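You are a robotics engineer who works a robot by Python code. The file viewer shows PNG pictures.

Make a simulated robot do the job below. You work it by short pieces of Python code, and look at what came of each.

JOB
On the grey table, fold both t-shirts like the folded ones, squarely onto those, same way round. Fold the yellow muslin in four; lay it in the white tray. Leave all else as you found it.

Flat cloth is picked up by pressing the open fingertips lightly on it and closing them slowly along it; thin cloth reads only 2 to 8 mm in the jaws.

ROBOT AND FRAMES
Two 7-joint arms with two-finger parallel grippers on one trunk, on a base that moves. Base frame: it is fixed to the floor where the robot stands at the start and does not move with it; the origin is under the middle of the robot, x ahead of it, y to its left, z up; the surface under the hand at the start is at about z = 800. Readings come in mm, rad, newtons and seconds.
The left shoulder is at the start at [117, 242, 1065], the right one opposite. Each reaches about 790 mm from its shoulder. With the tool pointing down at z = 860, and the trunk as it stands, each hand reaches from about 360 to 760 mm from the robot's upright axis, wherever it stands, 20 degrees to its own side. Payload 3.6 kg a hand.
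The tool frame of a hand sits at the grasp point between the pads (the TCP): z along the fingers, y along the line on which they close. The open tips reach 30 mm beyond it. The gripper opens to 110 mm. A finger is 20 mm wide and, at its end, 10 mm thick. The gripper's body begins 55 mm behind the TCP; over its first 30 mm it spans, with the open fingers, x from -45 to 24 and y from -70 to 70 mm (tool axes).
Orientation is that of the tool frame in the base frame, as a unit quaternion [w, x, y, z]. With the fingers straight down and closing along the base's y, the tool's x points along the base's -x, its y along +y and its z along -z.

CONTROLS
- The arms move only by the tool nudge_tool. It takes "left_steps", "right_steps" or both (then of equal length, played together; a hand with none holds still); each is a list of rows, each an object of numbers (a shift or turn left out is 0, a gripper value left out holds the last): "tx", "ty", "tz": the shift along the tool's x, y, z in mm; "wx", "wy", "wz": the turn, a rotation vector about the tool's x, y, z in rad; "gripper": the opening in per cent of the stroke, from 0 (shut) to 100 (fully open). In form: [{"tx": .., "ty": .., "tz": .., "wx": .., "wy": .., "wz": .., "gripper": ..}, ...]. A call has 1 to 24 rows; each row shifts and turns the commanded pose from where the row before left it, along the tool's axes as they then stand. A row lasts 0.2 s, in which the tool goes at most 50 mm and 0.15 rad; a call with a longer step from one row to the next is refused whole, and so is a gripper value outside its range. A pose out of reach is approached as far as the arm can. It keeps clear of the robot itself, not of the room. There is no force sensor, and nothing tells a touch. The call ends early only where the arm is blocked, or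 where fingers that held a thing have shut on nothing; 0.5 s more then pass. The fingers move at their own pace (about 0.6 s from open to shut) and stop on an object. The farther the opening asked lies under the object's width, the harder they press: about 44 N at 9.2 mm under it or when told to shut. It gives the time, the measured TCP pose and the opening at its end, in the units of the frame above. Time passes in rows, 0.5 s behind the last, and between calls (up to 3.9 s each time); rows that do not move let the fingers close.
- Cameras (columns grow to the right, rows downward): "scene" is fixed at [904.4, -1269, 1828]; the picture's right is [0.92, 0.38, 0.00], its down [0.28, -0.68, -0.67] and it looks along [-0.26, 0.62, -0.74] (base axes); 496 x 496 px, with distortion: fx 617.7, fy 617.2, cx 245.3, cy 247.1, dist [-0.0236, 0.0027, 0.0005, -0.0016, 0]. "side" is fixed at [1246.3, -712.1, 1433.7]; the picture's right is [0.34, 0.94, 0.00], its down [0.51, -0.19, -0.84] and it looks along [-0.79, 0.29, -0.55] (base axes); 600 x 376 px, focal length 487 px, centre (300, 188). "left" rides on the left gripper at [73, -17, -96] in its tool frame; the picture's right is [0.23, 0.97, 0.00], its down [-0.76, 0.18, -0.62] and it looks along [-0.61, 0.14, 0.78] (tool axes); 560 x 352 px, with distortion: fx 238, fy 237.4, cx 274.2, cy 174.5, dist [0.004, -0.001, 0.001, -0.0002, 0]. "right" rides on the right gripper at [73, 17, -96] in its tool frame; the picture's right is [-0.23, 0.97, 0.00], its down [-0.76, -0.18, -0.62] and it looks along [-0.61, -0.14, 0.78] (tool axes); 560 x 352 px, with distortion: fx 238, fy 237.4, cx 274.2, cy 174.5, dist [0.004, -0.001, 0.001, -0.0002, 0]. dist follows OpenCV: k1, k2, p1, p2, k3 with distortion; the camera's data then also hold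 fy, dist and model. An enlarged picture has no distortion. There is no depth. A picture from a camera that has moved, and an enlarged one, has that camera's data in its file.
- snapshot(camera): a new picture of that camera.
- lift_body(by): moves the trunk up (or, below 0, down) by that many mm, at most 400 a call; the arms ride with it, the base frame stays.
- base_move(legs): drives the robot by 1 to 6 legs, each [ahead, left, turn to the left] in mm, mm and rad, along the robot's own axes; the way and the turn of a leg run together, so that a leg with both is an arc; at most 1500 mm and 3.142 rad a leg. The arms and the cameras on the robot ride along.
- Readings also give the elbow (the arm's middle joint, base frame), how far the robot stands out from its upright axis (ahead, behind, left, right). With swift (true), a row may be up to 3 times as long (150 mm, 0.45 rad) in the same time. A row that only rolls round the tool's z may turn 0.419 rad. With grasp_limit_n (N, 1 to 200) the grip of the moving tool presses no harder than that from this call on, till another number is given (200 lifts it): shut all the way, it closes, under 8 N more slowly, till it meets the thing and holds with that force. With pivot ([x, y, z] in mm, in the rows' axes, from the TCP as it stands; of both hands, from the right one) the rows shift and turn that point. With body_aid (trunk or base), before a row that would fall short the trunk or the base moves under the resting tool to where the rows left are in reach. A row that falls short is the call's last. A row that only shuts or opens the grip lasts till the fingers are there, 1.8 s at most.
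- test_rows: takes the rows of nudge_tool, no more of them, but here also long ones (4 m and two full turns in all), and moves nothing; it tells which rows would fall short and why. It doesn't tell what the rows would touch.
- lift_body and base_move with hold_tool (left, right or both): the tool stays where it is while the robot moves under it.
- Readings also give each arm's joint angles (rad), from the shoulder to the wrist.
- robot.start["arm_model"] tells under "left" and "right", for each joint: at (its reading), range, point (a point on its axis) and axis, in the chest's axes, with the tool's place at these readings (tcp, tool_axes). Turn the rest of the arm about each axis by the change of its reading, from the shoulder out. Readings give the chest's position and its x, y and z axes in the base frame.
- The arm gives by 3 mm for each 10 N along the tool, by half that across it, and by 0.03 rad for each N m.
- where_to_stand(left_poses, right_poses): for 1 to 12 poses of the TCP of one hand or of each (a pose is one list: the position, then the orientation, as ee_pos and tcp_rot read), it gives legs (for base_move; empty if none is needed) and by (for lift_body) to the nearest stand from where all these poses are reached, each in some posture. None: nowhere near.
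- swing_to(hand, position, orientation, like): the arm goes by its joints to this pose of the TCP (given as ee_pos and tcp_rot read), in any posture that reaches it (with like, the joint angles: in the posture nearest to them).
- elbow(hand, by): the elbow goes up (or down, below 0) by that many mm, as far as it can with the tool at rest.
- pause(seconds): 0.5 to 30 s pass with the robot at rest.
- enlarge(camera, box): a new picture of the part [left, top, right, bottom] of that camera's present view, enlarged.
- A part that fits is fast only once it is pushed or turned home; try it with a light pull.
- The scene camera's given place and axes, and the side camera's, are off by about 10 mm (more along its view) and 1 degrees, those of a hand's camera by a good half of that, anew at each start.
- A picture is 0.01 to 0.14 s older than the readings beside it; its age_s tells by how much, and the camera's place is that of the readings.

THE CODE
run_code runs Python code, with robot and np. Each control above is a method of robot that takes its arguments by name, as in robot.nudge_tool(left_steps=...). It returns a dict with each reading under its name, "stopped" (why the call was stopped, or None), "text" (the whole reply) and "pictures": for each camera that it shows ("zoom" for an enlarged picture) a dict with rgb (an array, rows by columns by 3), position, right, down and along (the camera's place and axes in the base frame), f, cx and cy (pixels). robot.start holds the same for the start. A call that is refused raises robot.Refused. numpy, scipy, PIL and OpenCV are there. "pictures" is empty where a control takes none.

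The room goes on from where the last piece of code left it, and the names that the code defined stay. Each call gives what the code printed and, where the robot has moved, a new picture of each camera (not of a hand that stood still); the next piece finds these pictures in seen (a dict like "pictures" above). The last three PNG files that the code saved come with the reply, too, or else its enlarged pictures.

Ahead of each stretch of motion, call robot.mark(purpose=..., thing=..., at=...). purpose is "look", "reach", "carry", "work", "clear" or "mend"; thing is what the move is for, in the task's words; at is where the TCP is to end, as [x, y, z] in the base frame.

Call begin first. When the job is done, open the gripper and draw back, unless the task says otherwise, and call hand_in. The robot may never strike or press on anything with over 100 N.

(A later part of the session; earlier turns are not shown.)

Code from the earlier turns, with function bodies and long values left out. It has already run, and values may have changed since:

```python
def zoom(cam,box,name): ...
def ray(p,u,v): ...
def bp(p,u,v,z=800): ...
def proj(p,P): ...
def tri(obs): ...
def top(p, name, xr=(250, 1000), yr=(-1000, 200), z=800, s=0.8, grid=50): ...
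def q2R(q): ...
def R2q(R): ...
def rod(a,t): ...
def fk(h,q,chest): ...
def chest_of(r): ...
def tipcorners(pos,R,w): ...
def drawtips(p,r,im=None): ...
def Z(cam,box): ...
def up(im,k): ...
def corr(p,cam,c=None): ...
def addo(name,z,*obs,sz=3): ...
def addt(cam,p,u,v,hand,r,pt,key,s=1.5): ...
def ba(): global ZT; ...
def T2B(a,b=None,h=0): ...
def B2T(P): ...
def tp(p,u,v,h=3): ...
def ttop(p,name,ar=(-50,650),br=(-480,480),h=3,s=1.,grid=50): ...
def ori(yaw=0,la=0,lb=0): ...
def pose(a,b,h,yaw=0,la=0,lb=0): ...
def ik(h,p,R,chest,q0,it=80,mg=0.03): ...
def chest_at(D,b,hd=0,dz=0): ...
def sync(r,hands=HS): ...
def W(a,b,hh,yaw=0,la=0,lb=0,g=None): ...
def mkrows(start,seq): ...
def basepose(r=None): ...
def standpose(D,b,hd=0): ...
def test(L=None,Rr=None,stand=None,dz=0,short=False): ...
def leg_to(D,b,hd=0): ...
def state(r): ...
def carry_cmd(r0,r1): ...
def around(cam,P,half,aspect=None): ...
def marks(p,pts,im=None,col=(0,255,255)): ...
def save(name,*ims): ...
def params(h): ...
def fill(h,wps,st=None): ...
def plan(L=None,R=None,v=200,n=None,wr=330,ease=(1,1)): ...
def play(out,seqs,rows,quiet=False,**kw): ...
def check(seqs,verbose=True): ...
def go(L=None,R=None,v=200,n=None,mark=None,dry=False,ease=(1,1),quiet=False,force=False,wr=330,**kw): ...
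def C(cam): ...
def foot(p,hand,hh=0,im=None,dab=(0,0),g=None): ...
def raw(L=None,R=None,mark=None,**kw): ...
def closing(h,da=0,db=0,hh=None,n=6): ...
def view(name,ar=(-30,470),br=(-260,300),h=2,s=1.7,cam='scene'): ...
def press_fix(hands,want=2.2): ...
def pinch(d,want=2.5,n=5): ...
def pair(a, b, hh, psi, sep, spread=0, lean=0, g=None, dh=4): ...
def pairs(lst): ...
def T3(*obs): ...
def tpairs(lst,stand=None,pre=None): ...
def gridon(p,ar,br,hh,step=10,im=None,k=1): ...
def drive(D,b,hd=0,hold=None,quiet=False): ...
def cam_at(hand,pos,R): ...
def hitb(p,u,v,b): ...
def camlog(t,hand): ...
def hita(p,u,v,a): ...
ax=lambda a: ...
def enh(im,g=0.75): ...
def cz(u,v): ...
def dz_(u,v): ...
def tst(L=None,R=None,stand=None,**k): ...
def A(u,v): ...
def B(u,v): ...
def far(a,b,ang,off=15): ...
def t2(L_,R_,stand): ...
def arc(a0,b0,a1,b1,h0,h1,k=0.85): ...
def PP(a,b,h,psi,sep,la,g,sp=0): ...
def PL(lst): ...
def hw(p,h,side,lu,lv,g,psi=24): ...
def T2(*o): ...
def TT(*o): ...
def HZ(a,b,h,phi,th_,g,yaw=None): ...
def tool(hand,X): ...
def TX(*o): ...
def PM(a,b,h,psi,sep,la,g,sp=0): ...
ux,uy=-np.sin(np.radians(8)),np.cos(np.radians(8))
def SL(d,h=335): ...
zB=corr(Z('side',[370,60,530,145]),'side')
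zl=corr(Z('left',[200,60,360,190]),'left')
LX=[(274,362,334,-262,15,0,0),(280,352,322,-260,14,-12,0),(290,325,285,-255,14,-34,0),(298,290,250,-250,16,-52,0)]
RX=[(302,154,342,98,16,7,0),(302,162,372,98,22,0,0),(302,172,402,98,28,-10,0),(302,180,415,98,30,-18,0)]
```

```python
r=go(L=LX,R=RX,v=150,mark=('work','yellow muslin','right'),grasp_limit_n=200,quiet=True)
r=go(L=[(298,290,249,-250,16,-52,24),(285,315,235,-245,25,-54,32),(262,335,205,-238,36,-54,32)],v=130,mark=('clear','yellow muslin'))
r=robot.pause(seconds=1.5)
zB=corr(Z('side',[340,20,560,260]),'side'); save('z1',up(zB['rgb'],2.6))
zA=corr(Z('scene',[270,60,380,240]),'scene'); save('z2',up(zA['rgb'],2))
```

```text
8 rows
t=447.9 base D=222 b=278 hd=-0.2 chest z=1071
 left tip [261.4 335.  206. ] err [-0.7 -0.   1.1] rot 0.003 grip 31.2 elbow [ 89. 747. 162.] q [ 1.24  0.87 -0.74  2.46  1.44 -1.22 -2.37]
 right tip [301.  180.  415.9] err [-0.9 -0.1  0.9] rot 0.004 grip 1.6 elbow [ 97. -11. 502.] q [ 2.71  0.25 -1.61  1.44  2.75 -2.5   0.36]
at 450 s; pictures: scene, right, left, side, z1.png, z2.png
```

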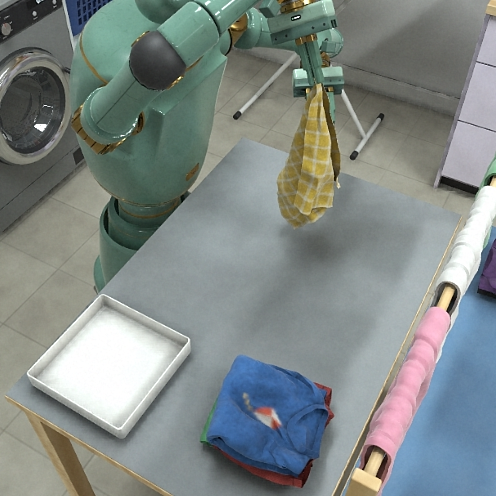

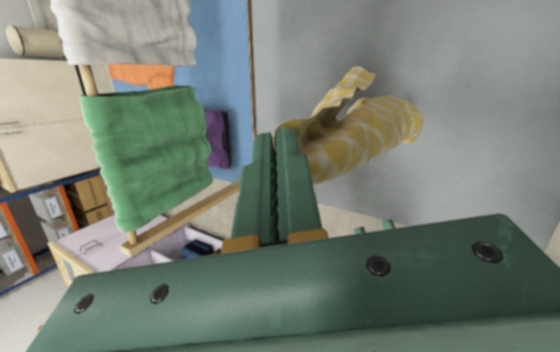

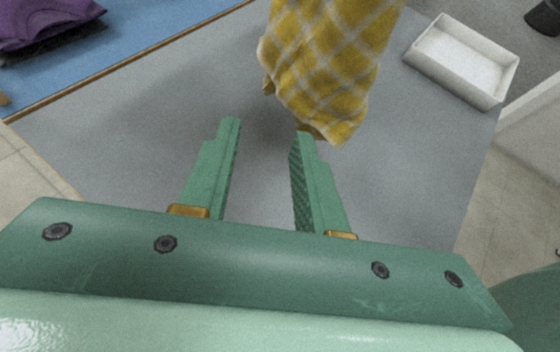

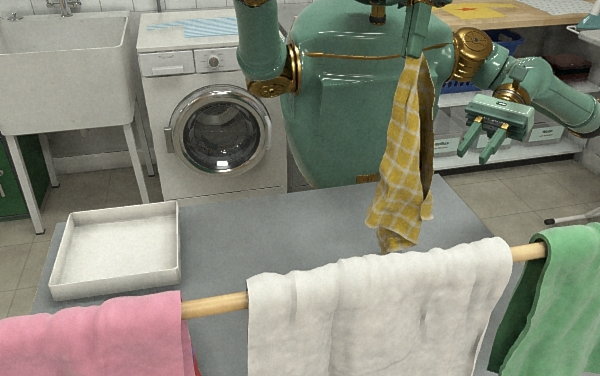

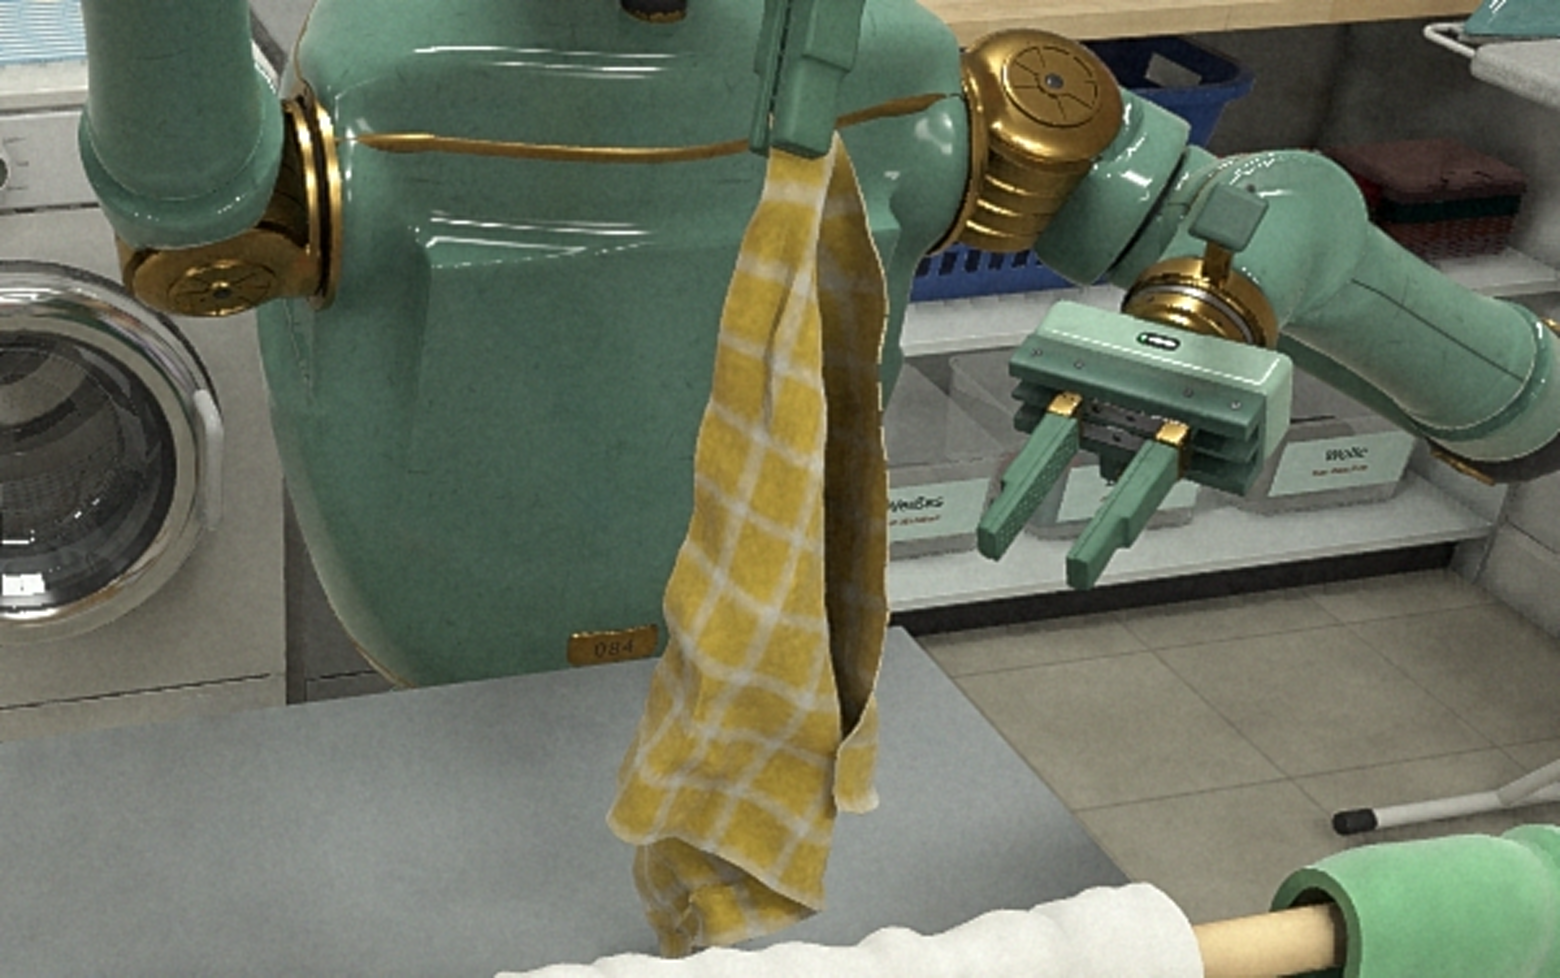

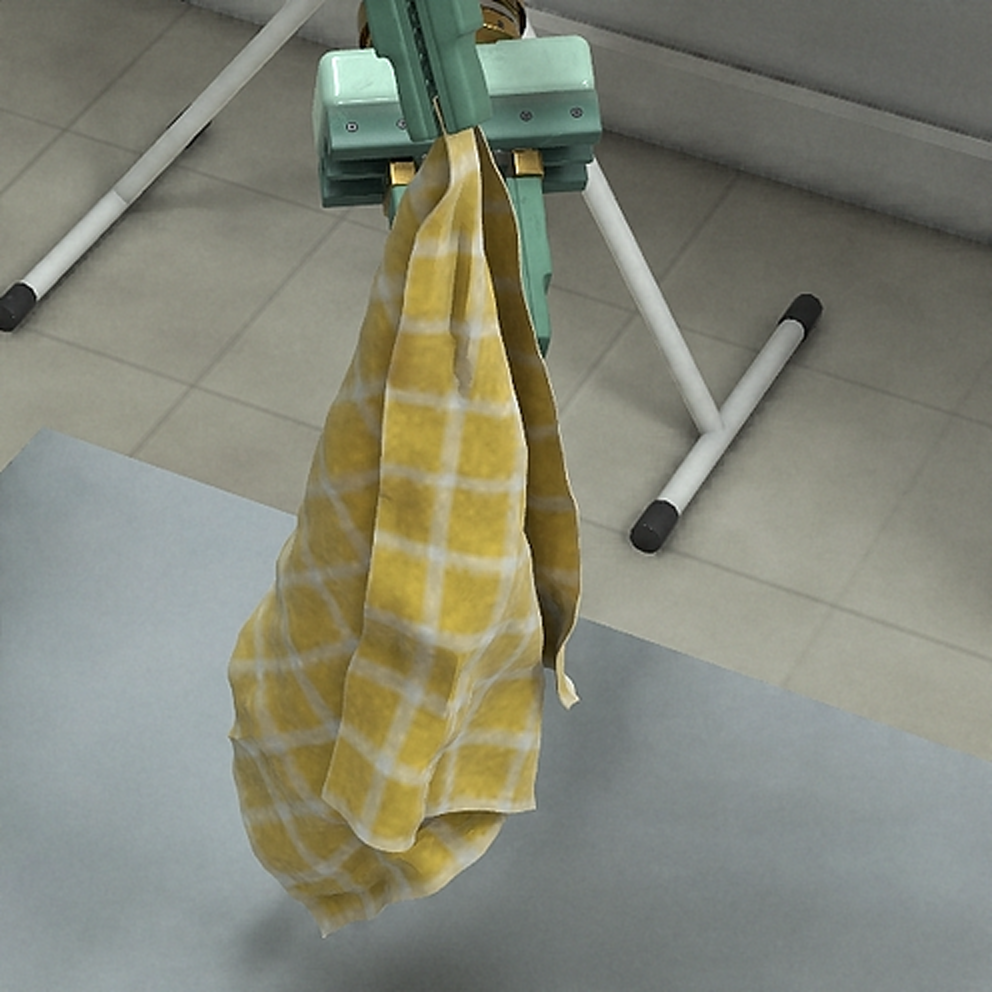

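```python
zA=corr(Z('scene',[315,155,360,200]),'scene'); zB=corr(Z('side',[400,185,460,235]),'side'); zC=corr(Z('left',[240,20,380,150]),'left')
save('z1',up(enh(zA['rgb'],.8),2)); save('z2',up(enh(zB['rgb'],.8),2)); save('z3',up(enh(zC['rgb'],.8),2.4))
```

```text
at 450 s; pictures: z1.png, z2.png, z3.png
```

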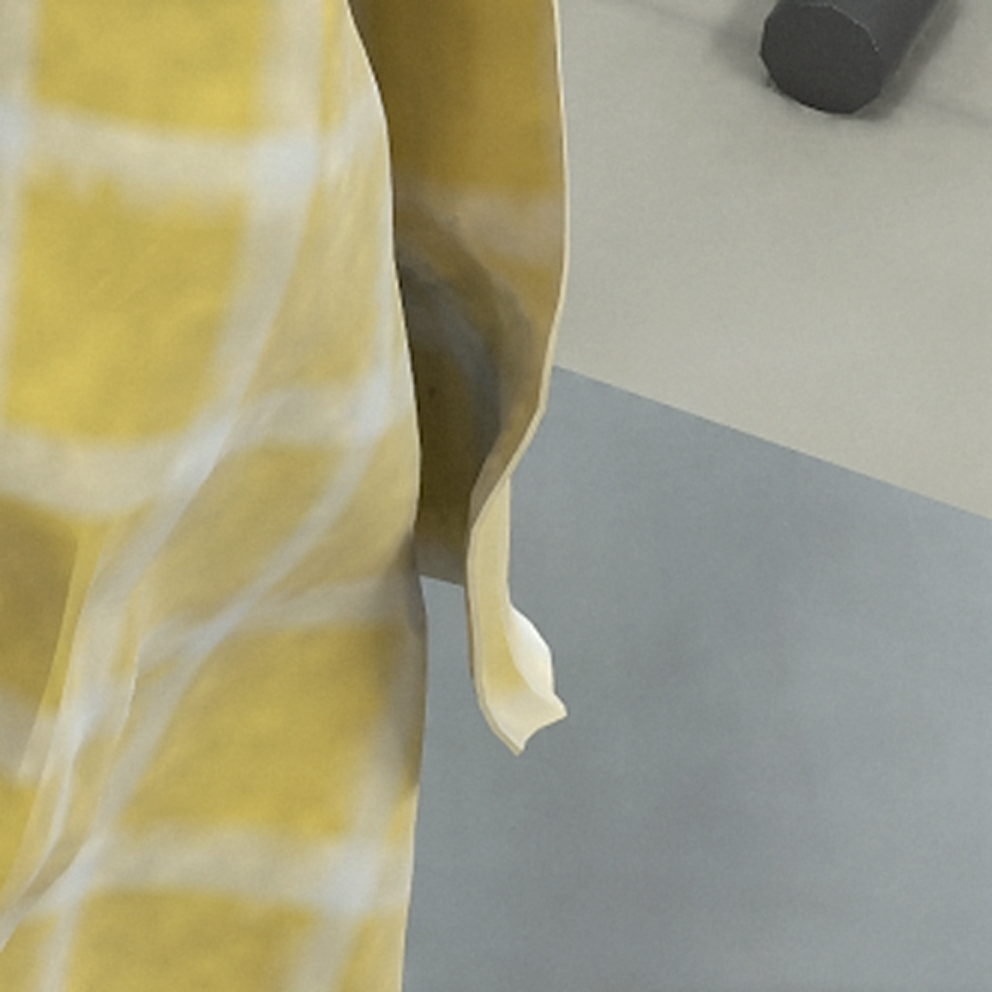

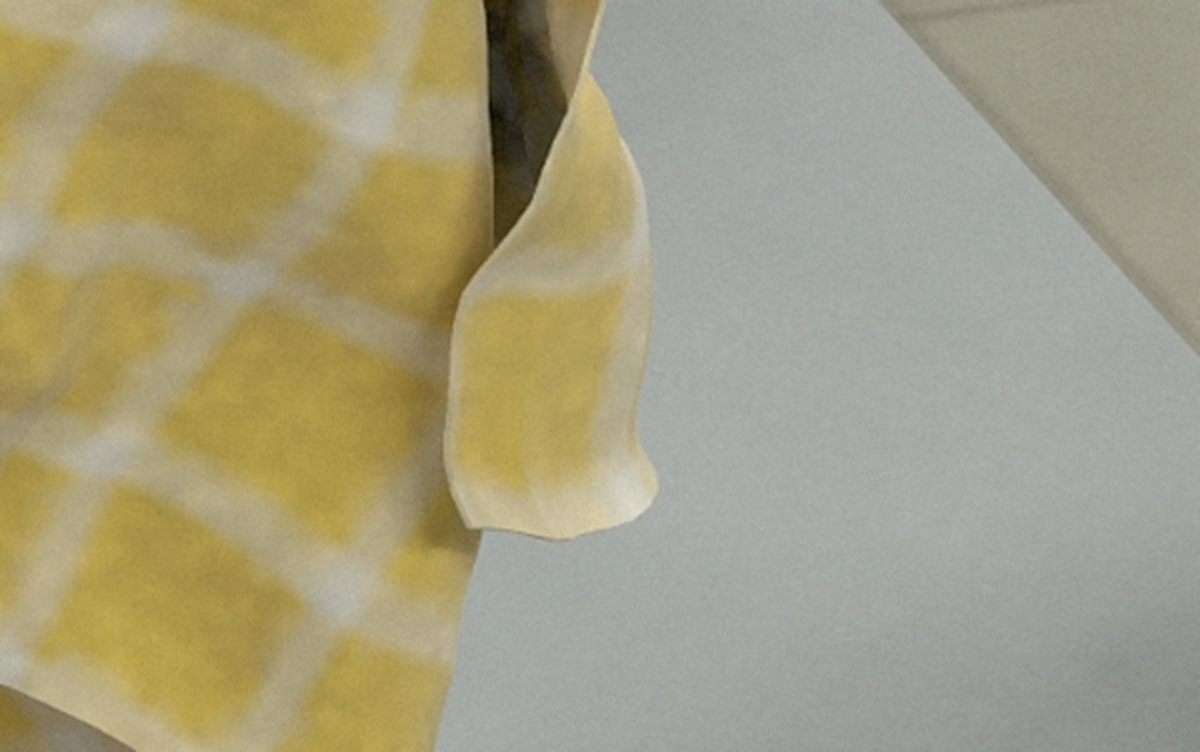

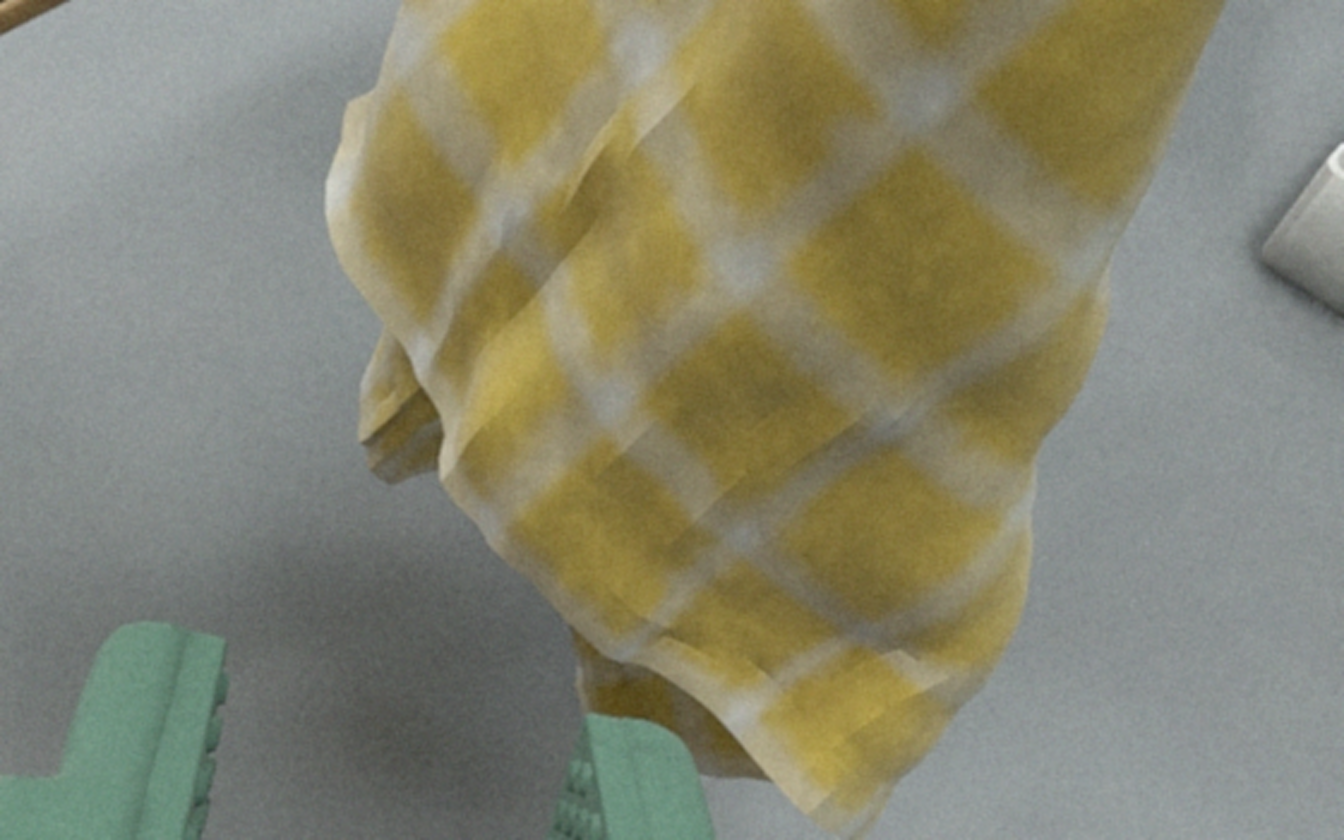

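```python
for nm,s,d in [('C2',(518,754),(468,528)),('b.5',(566,714),(565,540)),('b1',(550,655),(655,490)),('e1',(470,530),(465,295)),('e1.5',(542,410),(560,140)),('emid',(478,690),(444,460))]:
    print(nm,TT((zA,2,*s),(zB,2,*d)))
zA2=corr(Z('scene',[270,150,350,235]),'scene'); zB2=corr(Z('side',[350,170,450,262]),'side'); zR=corr(Z('right',[290,55,430,185]),'right')
save('z1',up(enh(zA2['rgb'],.9),2)); save('z2',up(enh(zB2['rgb'],.9),2)); save('z3',up(enh(zR['rgb'],.9),2.4))
```

```text
C2 (array([366., 205., 164.]), [[0.1, -1.5], [-0.7, 1.1]])
b.5 (array([366., 217., 160.]), [[0.2, -2.4], [-1.2, 1.8]])
b1 (array([360., 229., 158.]), [[1.5, -13.5], [-6.8, 9.9]])
e1 (array([358., 205., 189.]), [[0.2, -2.0], [-1.0, 1.5]])
e1.5 (array([362., 209., 207.]), [[3.0, -21.7], [-11.1, 15.9]])
emid (array([361., 204., 170.]), [[-0.1, 1.1], [0.5, -0.8]])
at 450 s; pictures: z1.png, z2.png, z3.png
```

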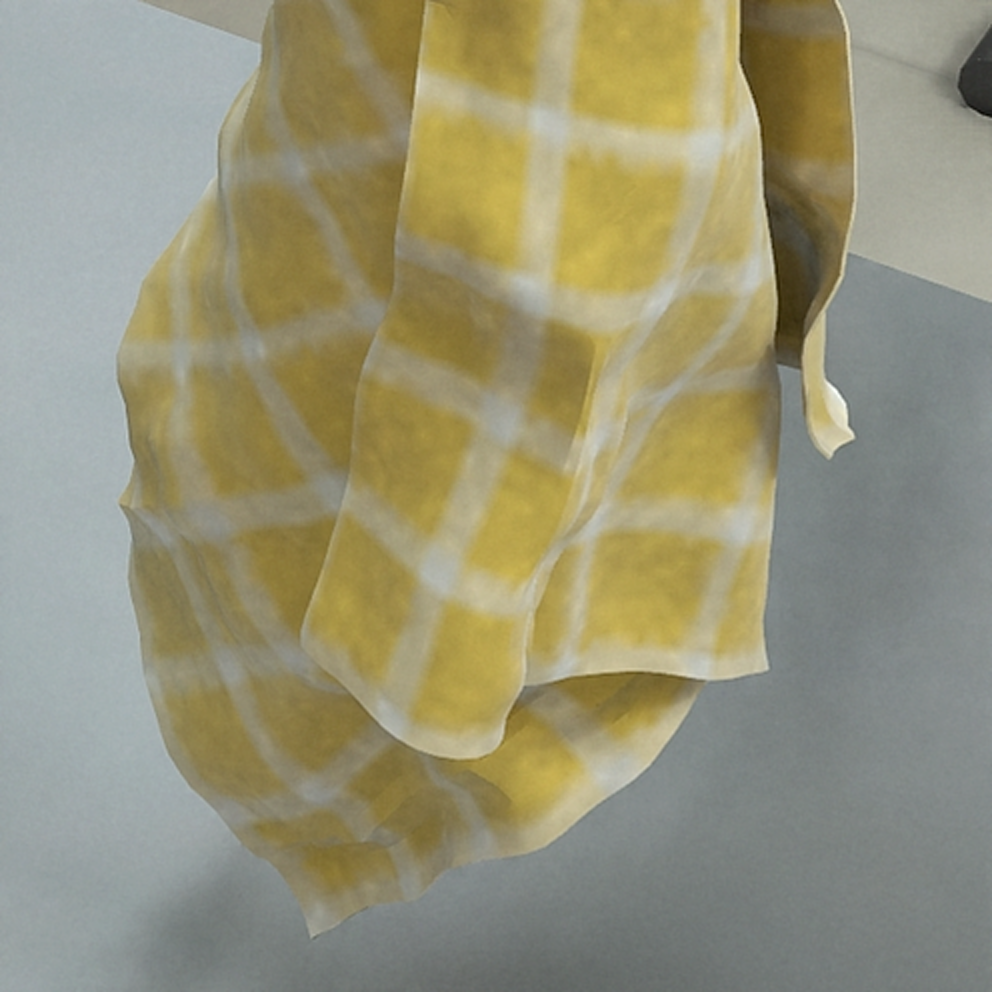

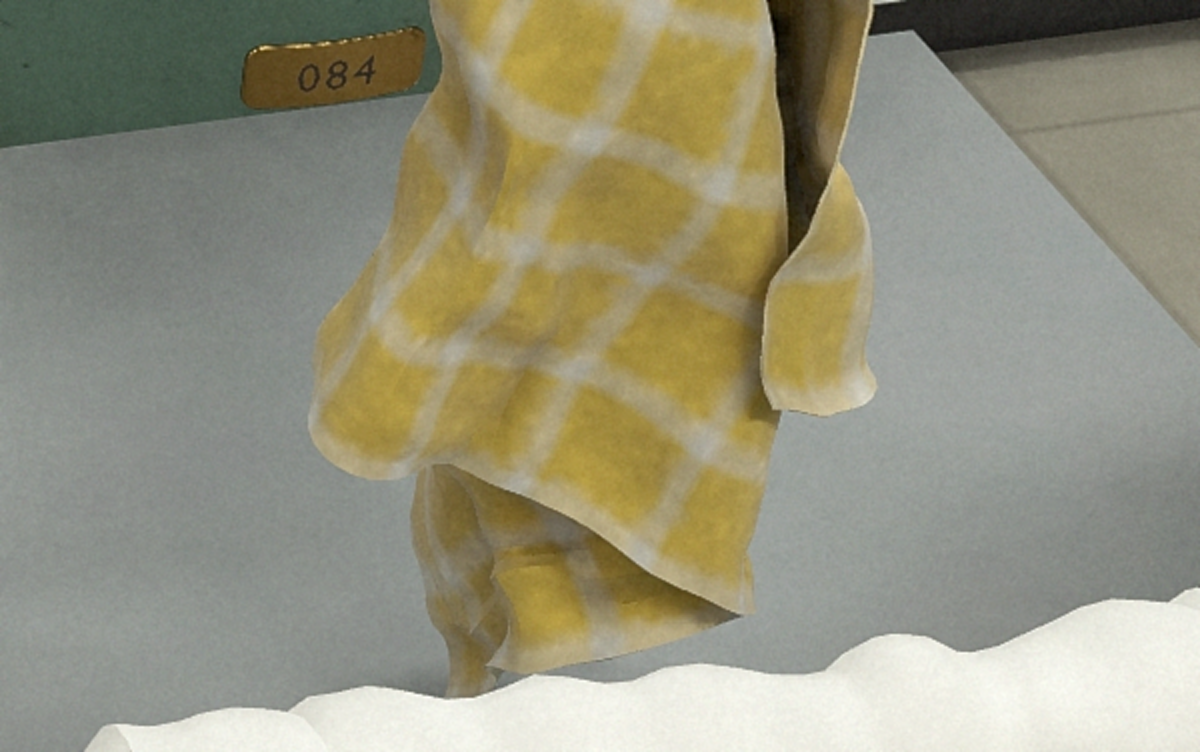

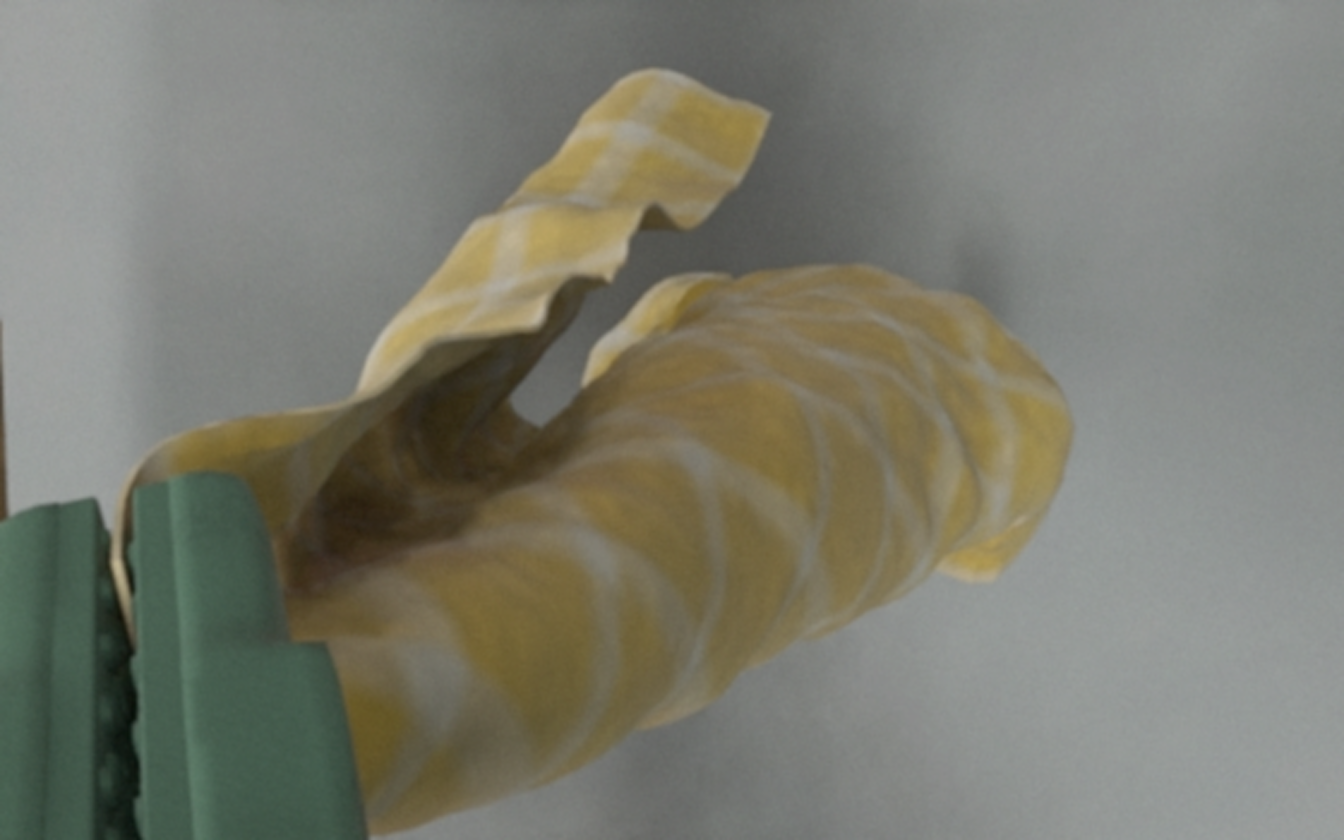

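```python
am=robot.start['arm_model']['right']; print([j['range'] for j in am['joints']] if 'joints' in am else am)
Lh=tuple(params('left'))
for pos in ((302,180,415),(340,200,405),(260,220,405)):
  for la,lb in ((-15,28),(0,30),(10,30),(0,45),(-15,45),(20,25)):
    print(pos,la,lb,t2(None,[(*pos,170,25,20,0),(*pos,255,la,lb,0)],None)[:170])
```

```text
{'at': [2.77246, 1.36572, -2.11132, 2.06333, 2.72847, -2.28656, 1.51774], 'range': [[-1.15192, 2.96706], [-0.40143, 2.56563], [-2.56563, 2.56563], [0.03491, 2.51327], [-2.86234, 2.86234], [-2.86234, 2.86234], [-3.00197, 3.00197]], 'point': [[19.3, -173.5, 0.2], [19.3, -241.5, 0.2], [26.2, -333.2, 18.0], [65.0, -541.9, 76.9], [138.0, -507.8, 130.3], [266.2, -387.0, 215.9], [281.4, -387.2, 163.0]], 'axis': [[0.0, -1.0, 0.0002], [0.9329, -0.0001, -0.3602], [0.0733, -0.979, 0.1902], [-0.6184, 0.105, 0.7788], [0.6548, 0.6168, 0.4368], [0.969, -0.0459, -0.2427], [0.2752, -0.0035, -0.9614]], 'slides': [False, False, False, False, False, False, False], 'tcp': [318.5, -387.6, 33.2], 'tool_axes': [[-0.9614, -0.0021, -0.2752], [-0.0011, 1.0, -0.004], [0.2752, -0.0035, -0.9614]]}
(302, 180, 415) -15 28 right hand would fall short: row 2 (row 2: joint 5 at its end (1 is at the shoulder); short by 8.0 mm and 0.681 rad; another posture of the arm reaches the last pose; wit
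(302, 180, 415) 0 30 right hand would fall short: row 2 (row 2: joint 5 at its end (1 is at the shoulder); short by 2.0 mm and 0.279 rad; another posture of the arm reaches the last pose; wit
(302, 180, 415) 10 30 every row is in reach
(302, 180, 415) 0 45 every row is in reach
(302, 180, 415) -15 45 right hand would fall short: row 2 (row 2: joint 5 at its end (1 is at the shoulder); short by 6.0 mm and 0.349 rad; another posture of the arm reaches the last pose; wit
(302, 180, 415) 20 25 every row is in reach
(340, 200, 405) -15 28 right hand would fall short: row 2 (row 2: joint 5 at its end (1 is at the shoulder); short by 6.0 mm and 0.524 rad; another posture of the arm reaches the last pose; wit
(340, 200, 405) 0 30 right hand would fall short: row 2 (row 2: joint 5 at its end (1 is at the shoulder); short by 1.0 mm and 0.087 rad; another posture of the arm reaches the last pose; wit
(340, 200, 405) 10 30 every row is in reach
(340, 200, 405) 0 45 every row is in reach
(340, 200, 405) -15 45 right hand would fall short: row 2 (row 2: joint 5 at its end (1 is at the shoulder); short by 3.0 mm and 0.227 rad; another posture of the arm reaches the last pose; wit
(340, 200, 405) 20 25 every row is in reach
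(260, 220, 405) -15 28 right hand would fall short: row 2 (row 2: joint 5 at its end (1 is at the shoulder); short by 8.0 mm and 0.541 rad; another posture of the arm reaches the last pose; wit
(260, 220, 405) 0 30 right hand would fall short: row 2 (row 2: joint 5 at its end (1 is at the shoulder); short by 2.0 mm and 0.105 rad; another posture of the arm reaches the last pose; wit
(260, 220, 405) 10 30 every row is in reach
(260, 220, 405) 0 45 every row is in reach
(260, 220, 405) -15 45 right hand would fall short: row 2 (row 2: joint 5 at its end (1 is at the shoulder); short by 2.0 mm and 0.192 rad; another posture of the arm reaches the last pose; wit
(260, 220, 405) 20 25 every row is in reach
at 450 s; pictures: scene, side
```

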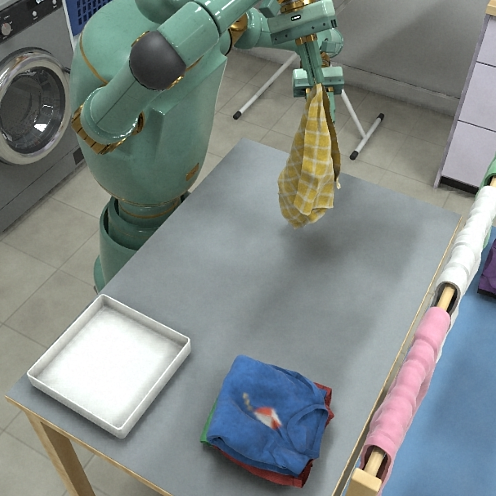

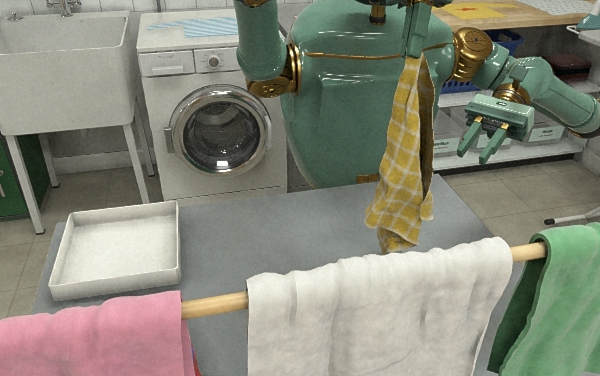

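```python
r=go(R=[(325,185,413,165,26,10,0),(350,190,410,262,6,36,0)],v=230,mark=('work','yellow muslin'))
r=robot.pause(seconds=1.5)
zB=corr(Z('side',[340,20,560,260]),'side'); save('z1',up(zB['rgb'],2.2))
zA=corr(Z('scene',[280,70,400,250]),'scene'); save('z2',up(zA['rgb'],2))
zC=corr(Z('left',[140,0,420,176]),'left'); save('z3',up(enh(zC['rgb'],.8),2.2))
```

```text
24 rows
t=455.7 base D=222 b=278 hd=-0.2 chest z=1072
 left tip [261.2 334.6 205.5] err [-0.8 -0.5  0.6] rot 0.004 grip 31.2 elbow [ 88. 747. 161.] q [ 1.24  0.87 -0.75  2.46  1.44 -1.22 -2.37]
 right tip [349.3 190.3 410.6] err [-0.7  0.3  0.6] rot 0.005 grip 1.6 elbow [184. -42. 357.] q [ 2.07  0.31 -0.68  1.13  2.72 -2.56 -2.51]
at 458 s; pictures: scene, right, side, z1.png, z2.png, z3.png
```

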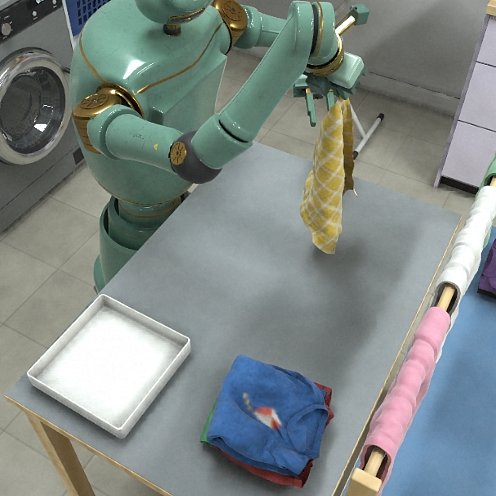

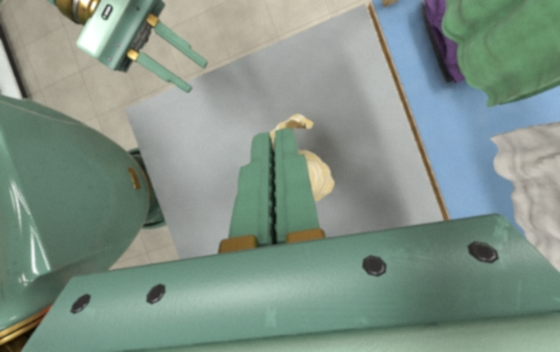

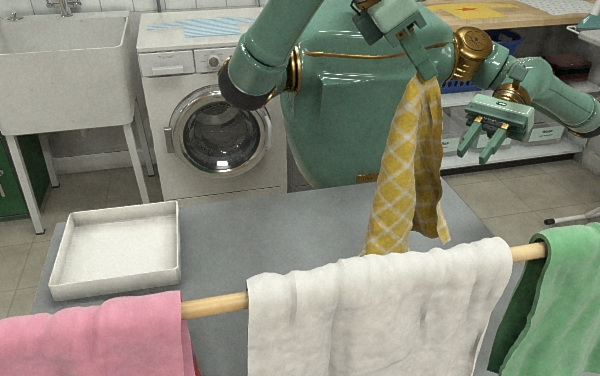

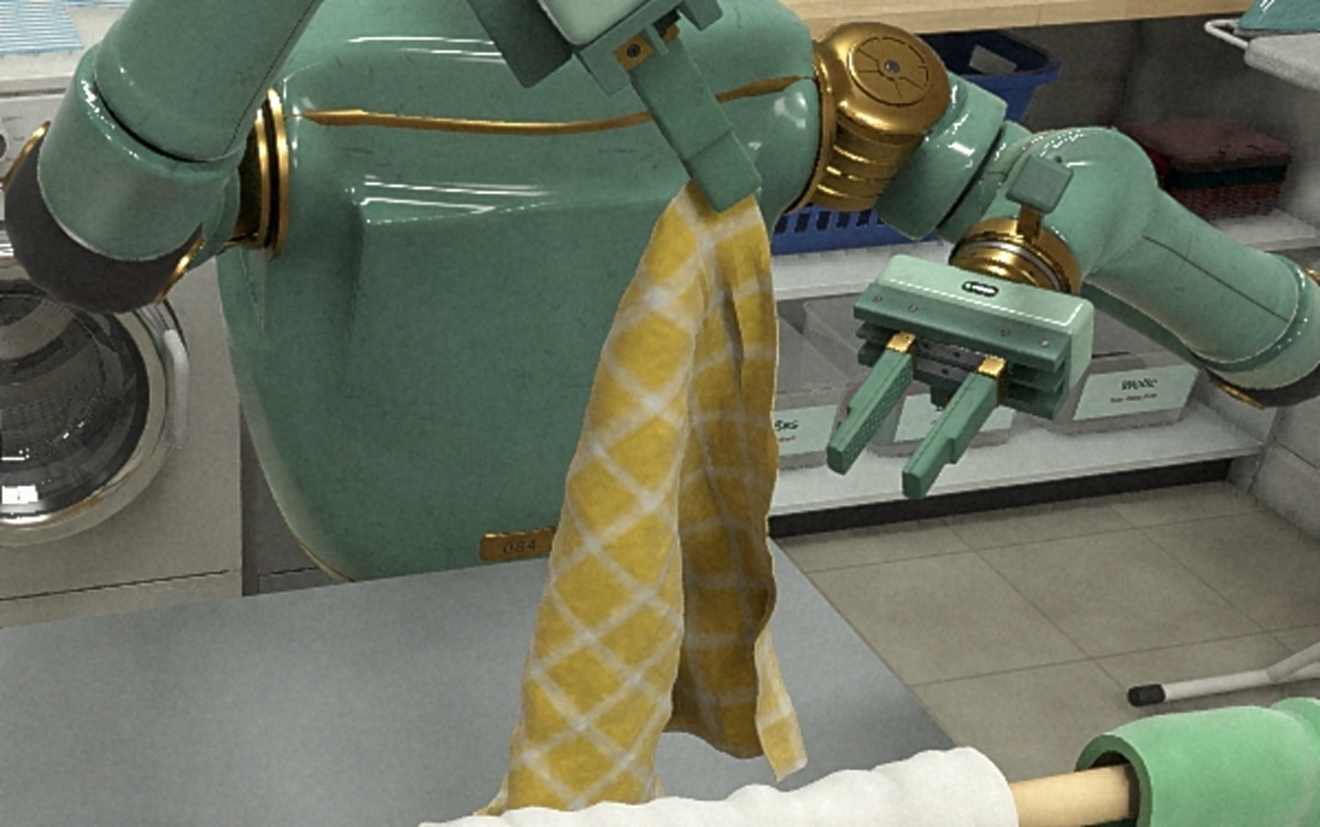

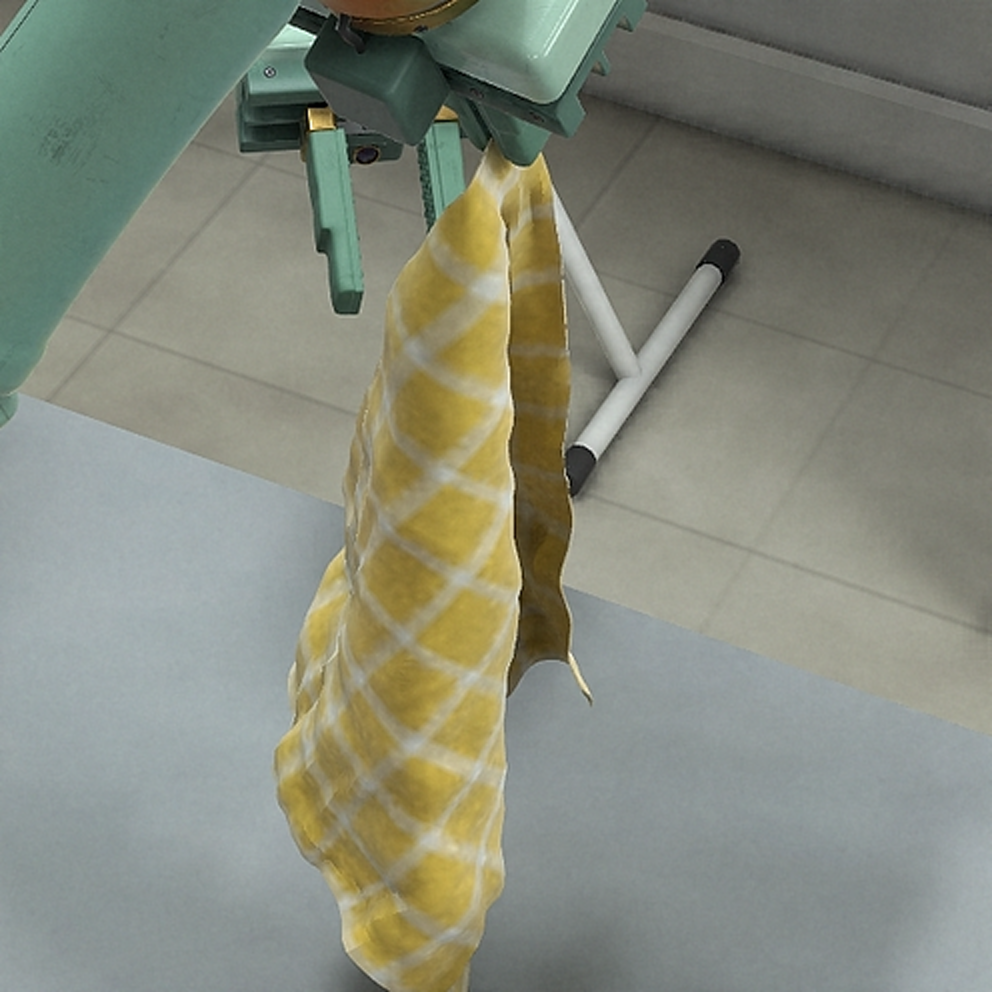

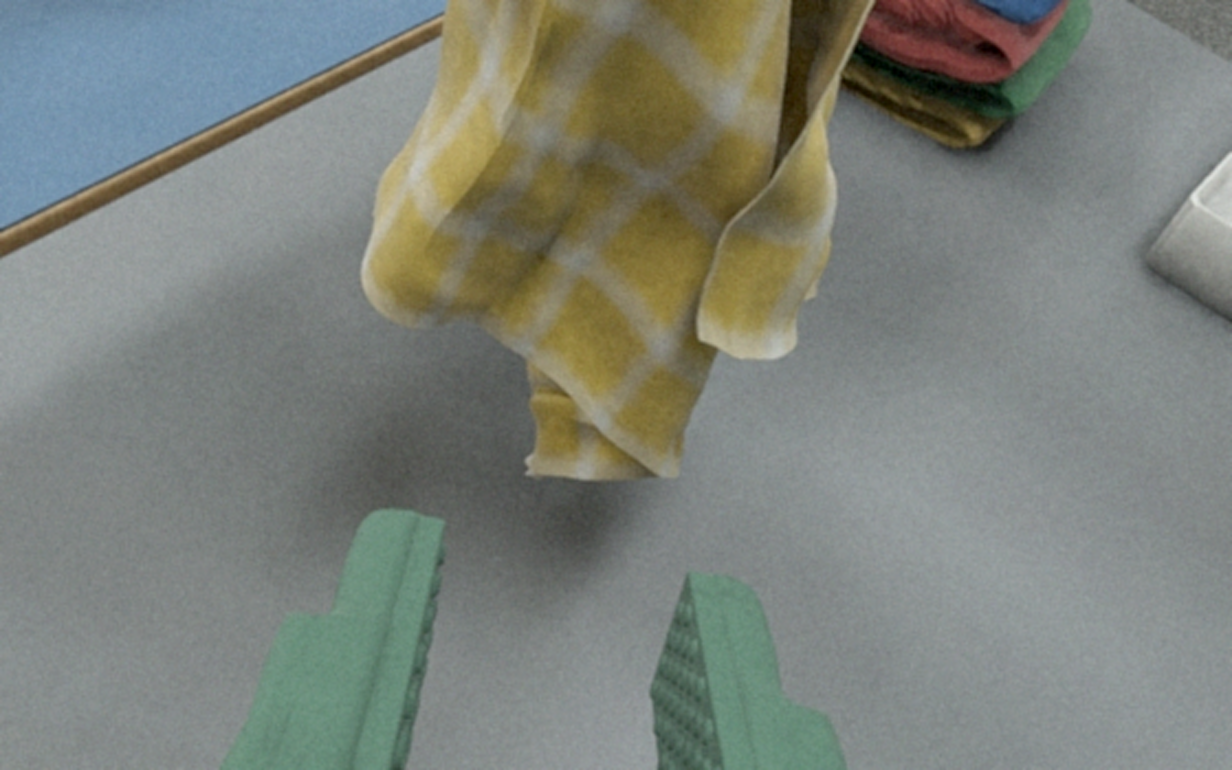

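```python
for nm,u,v,h in [('C2',700,338,159),('b.5',745,358,155),('b1',795,345,153),('e1',725,228,184),('e1.5',790,155,203),('b2',815,295,148),('fold',678,477,120),('C3bend',400,322,150)]:
    print(nm,[tp(zC,u/2.2,v/2.2,hh) for hh in (h-8,h,h+8)])
print('C3',TT((zA,2,592,705),(zB,2.2,778,780)), 'bend',TT((zA,2,572,655),(zB,2.2,806,762)))
print(B2T(zC['position']))
for tip in ((300,185,170),):
  for phi in (-90,-105,-120,-135):
    print(tip,phi,[t2([HZ(270,320,200,-70,65,30,yaw=-250),HZ(*tip,phi,t_,30,yaw=max(phi-180,-285))],None,None)[:90][-45:] for t_ in (45,60,75)])
    print(tip,phi,[t2([HZ(270,320,200,-70,55,30,yaw=-160),HZ(*tip,phi,t_,30,yaw=phi)],None,None)[:90][-45:] for t_ in (45,60,75)])
```

```text
C2 [array([300.6, 217.7, 151. ]), array([297. , 226.6, 159. ]), array([293.4, 235.5, 167. ])]
b.5 [array([291. , 209.9, 147. ]), array([287.9, 219. , 155. ]), array([284.9, 228.1, 163. ])]
b1 [array([285.6, 193.9, 145. ]), array([282.8, 203.6, 153. ]), array([280. , 213.2, 161. ])]
e1 [array([304.9, 214.3, 176. ]), array([300.5, 225. , 184. ]), array([296. , 235.6, 192. ])]
e1.5 [array([298.1, 210.6, 195. ]), array([293.5, 223.1, 203. ]), array([288.8, 235.6, 211. ])]
b2 [array([293.7, 167.9, 140. ]), array([290.7, 178.5, 148. ]), array([287.6, 189. , 156. ])]
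fold [array([292.1, 220.9, 112. ]), array([289.5, 228. , 120. ]), array([286.9, 235.2, 128. ])]
C3bend [array([355.8, 260.1, 142. ]), array([349.9, 266.6, 150. ]), array([344. , 273.2, 158. ])]
C3 (array([403., 229., 136.]), [[-0.1, 0.8], [0.3, -0.5]]) bend (array([384., 256., 129.]), [[-0.3, 3.9], [1.6, -2.5]])
[224.45509806 406.8449858  320.84134413]
(300, 185, 170) -90 ['every row is in reach', 'every row is in reach', 'every row is in reach']
(300, 185, 170) -90 ['every row is in reach', 'every row is in reach', 'every row is in reach']
(300, 185, 170) -105 ['every row is in reach', 'every row is in reach', 'every row is in reach']
(300, 185, 170) -105 ['every row is in reach', 'every row is in reach', 'every row is in reach']
(300, 185, 170) -120 ['every row is in reach', 'every row is in reach', 'every row is in reach']
(300, 185, 170) -120 ['every row is in reach', 'every row is in reach', 'every row is in reach']
(300, 185, 170) -135 ['every row is in reach', 'every row is in reach', 'every row is in reach']
(300, 185, 170) -135 ['every row is in reach', 'every row is in reach', 'every row is in reach']
at 458 s; pictures: scene, side
```

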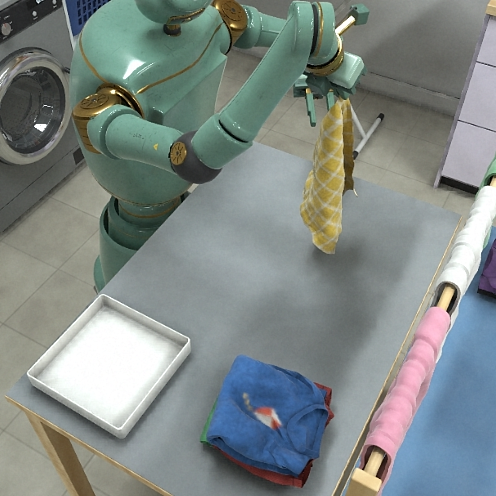

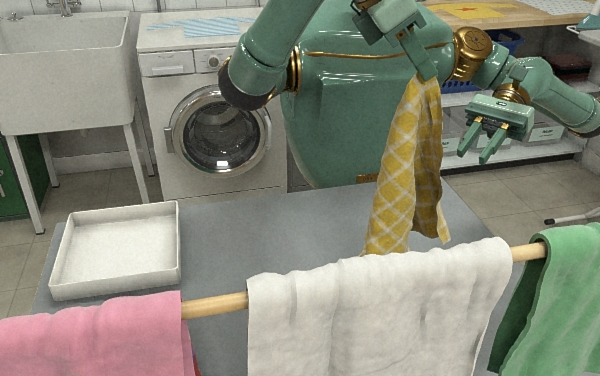

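```python
r=go(L=[HZ(285,315,200,-80,66,34,yaw=-260),HZ(303,285,192,-100,68,34,yaw=-280)],R=[(350,190,410,271,4,36,0),(350,190,410,280,2,36,0)],v=170,mark=('reach','yellow muslin','left'))
r=robot.pause(seconds=1.0)
zB=corr(Z('side',[370,140,530,260]),'side'); save('z1',up(zB['rgb'],2.2))
zA=corr(Z('scene',[280,120,370,230]),'scene'); save('z2',up(zA['rgb'],2))
zC=corr(Z('left',[170,20,390,160]),'left'); save('z3',up(enh(zC['rgb'],.8),2.2))
```

```text
13 rows
t=460.5 base D=222 b=278 hd=-0.2 chest z=1072
 left tip [302.  284.4 192.9] err [-0.9 -0.7  1. ] rot 0.004 grip 34.0 elbow [140. 531.  69.] q [ 1.07  0.05 -0.16  1.69  2.33 -2.29 -3.  ]
 right tip [349.2 189.4 410.7] err [-0.8 -0.5  0.7] rot 0.007 grip 1.6 elbow [186. -29. 364.] q [ 2.09  0.27 -0.66  1.03  2.84 -2.7  -2.72]
at 462 s; pictures: scene, right, left, side, z1.png, z2.png, z3.png
```

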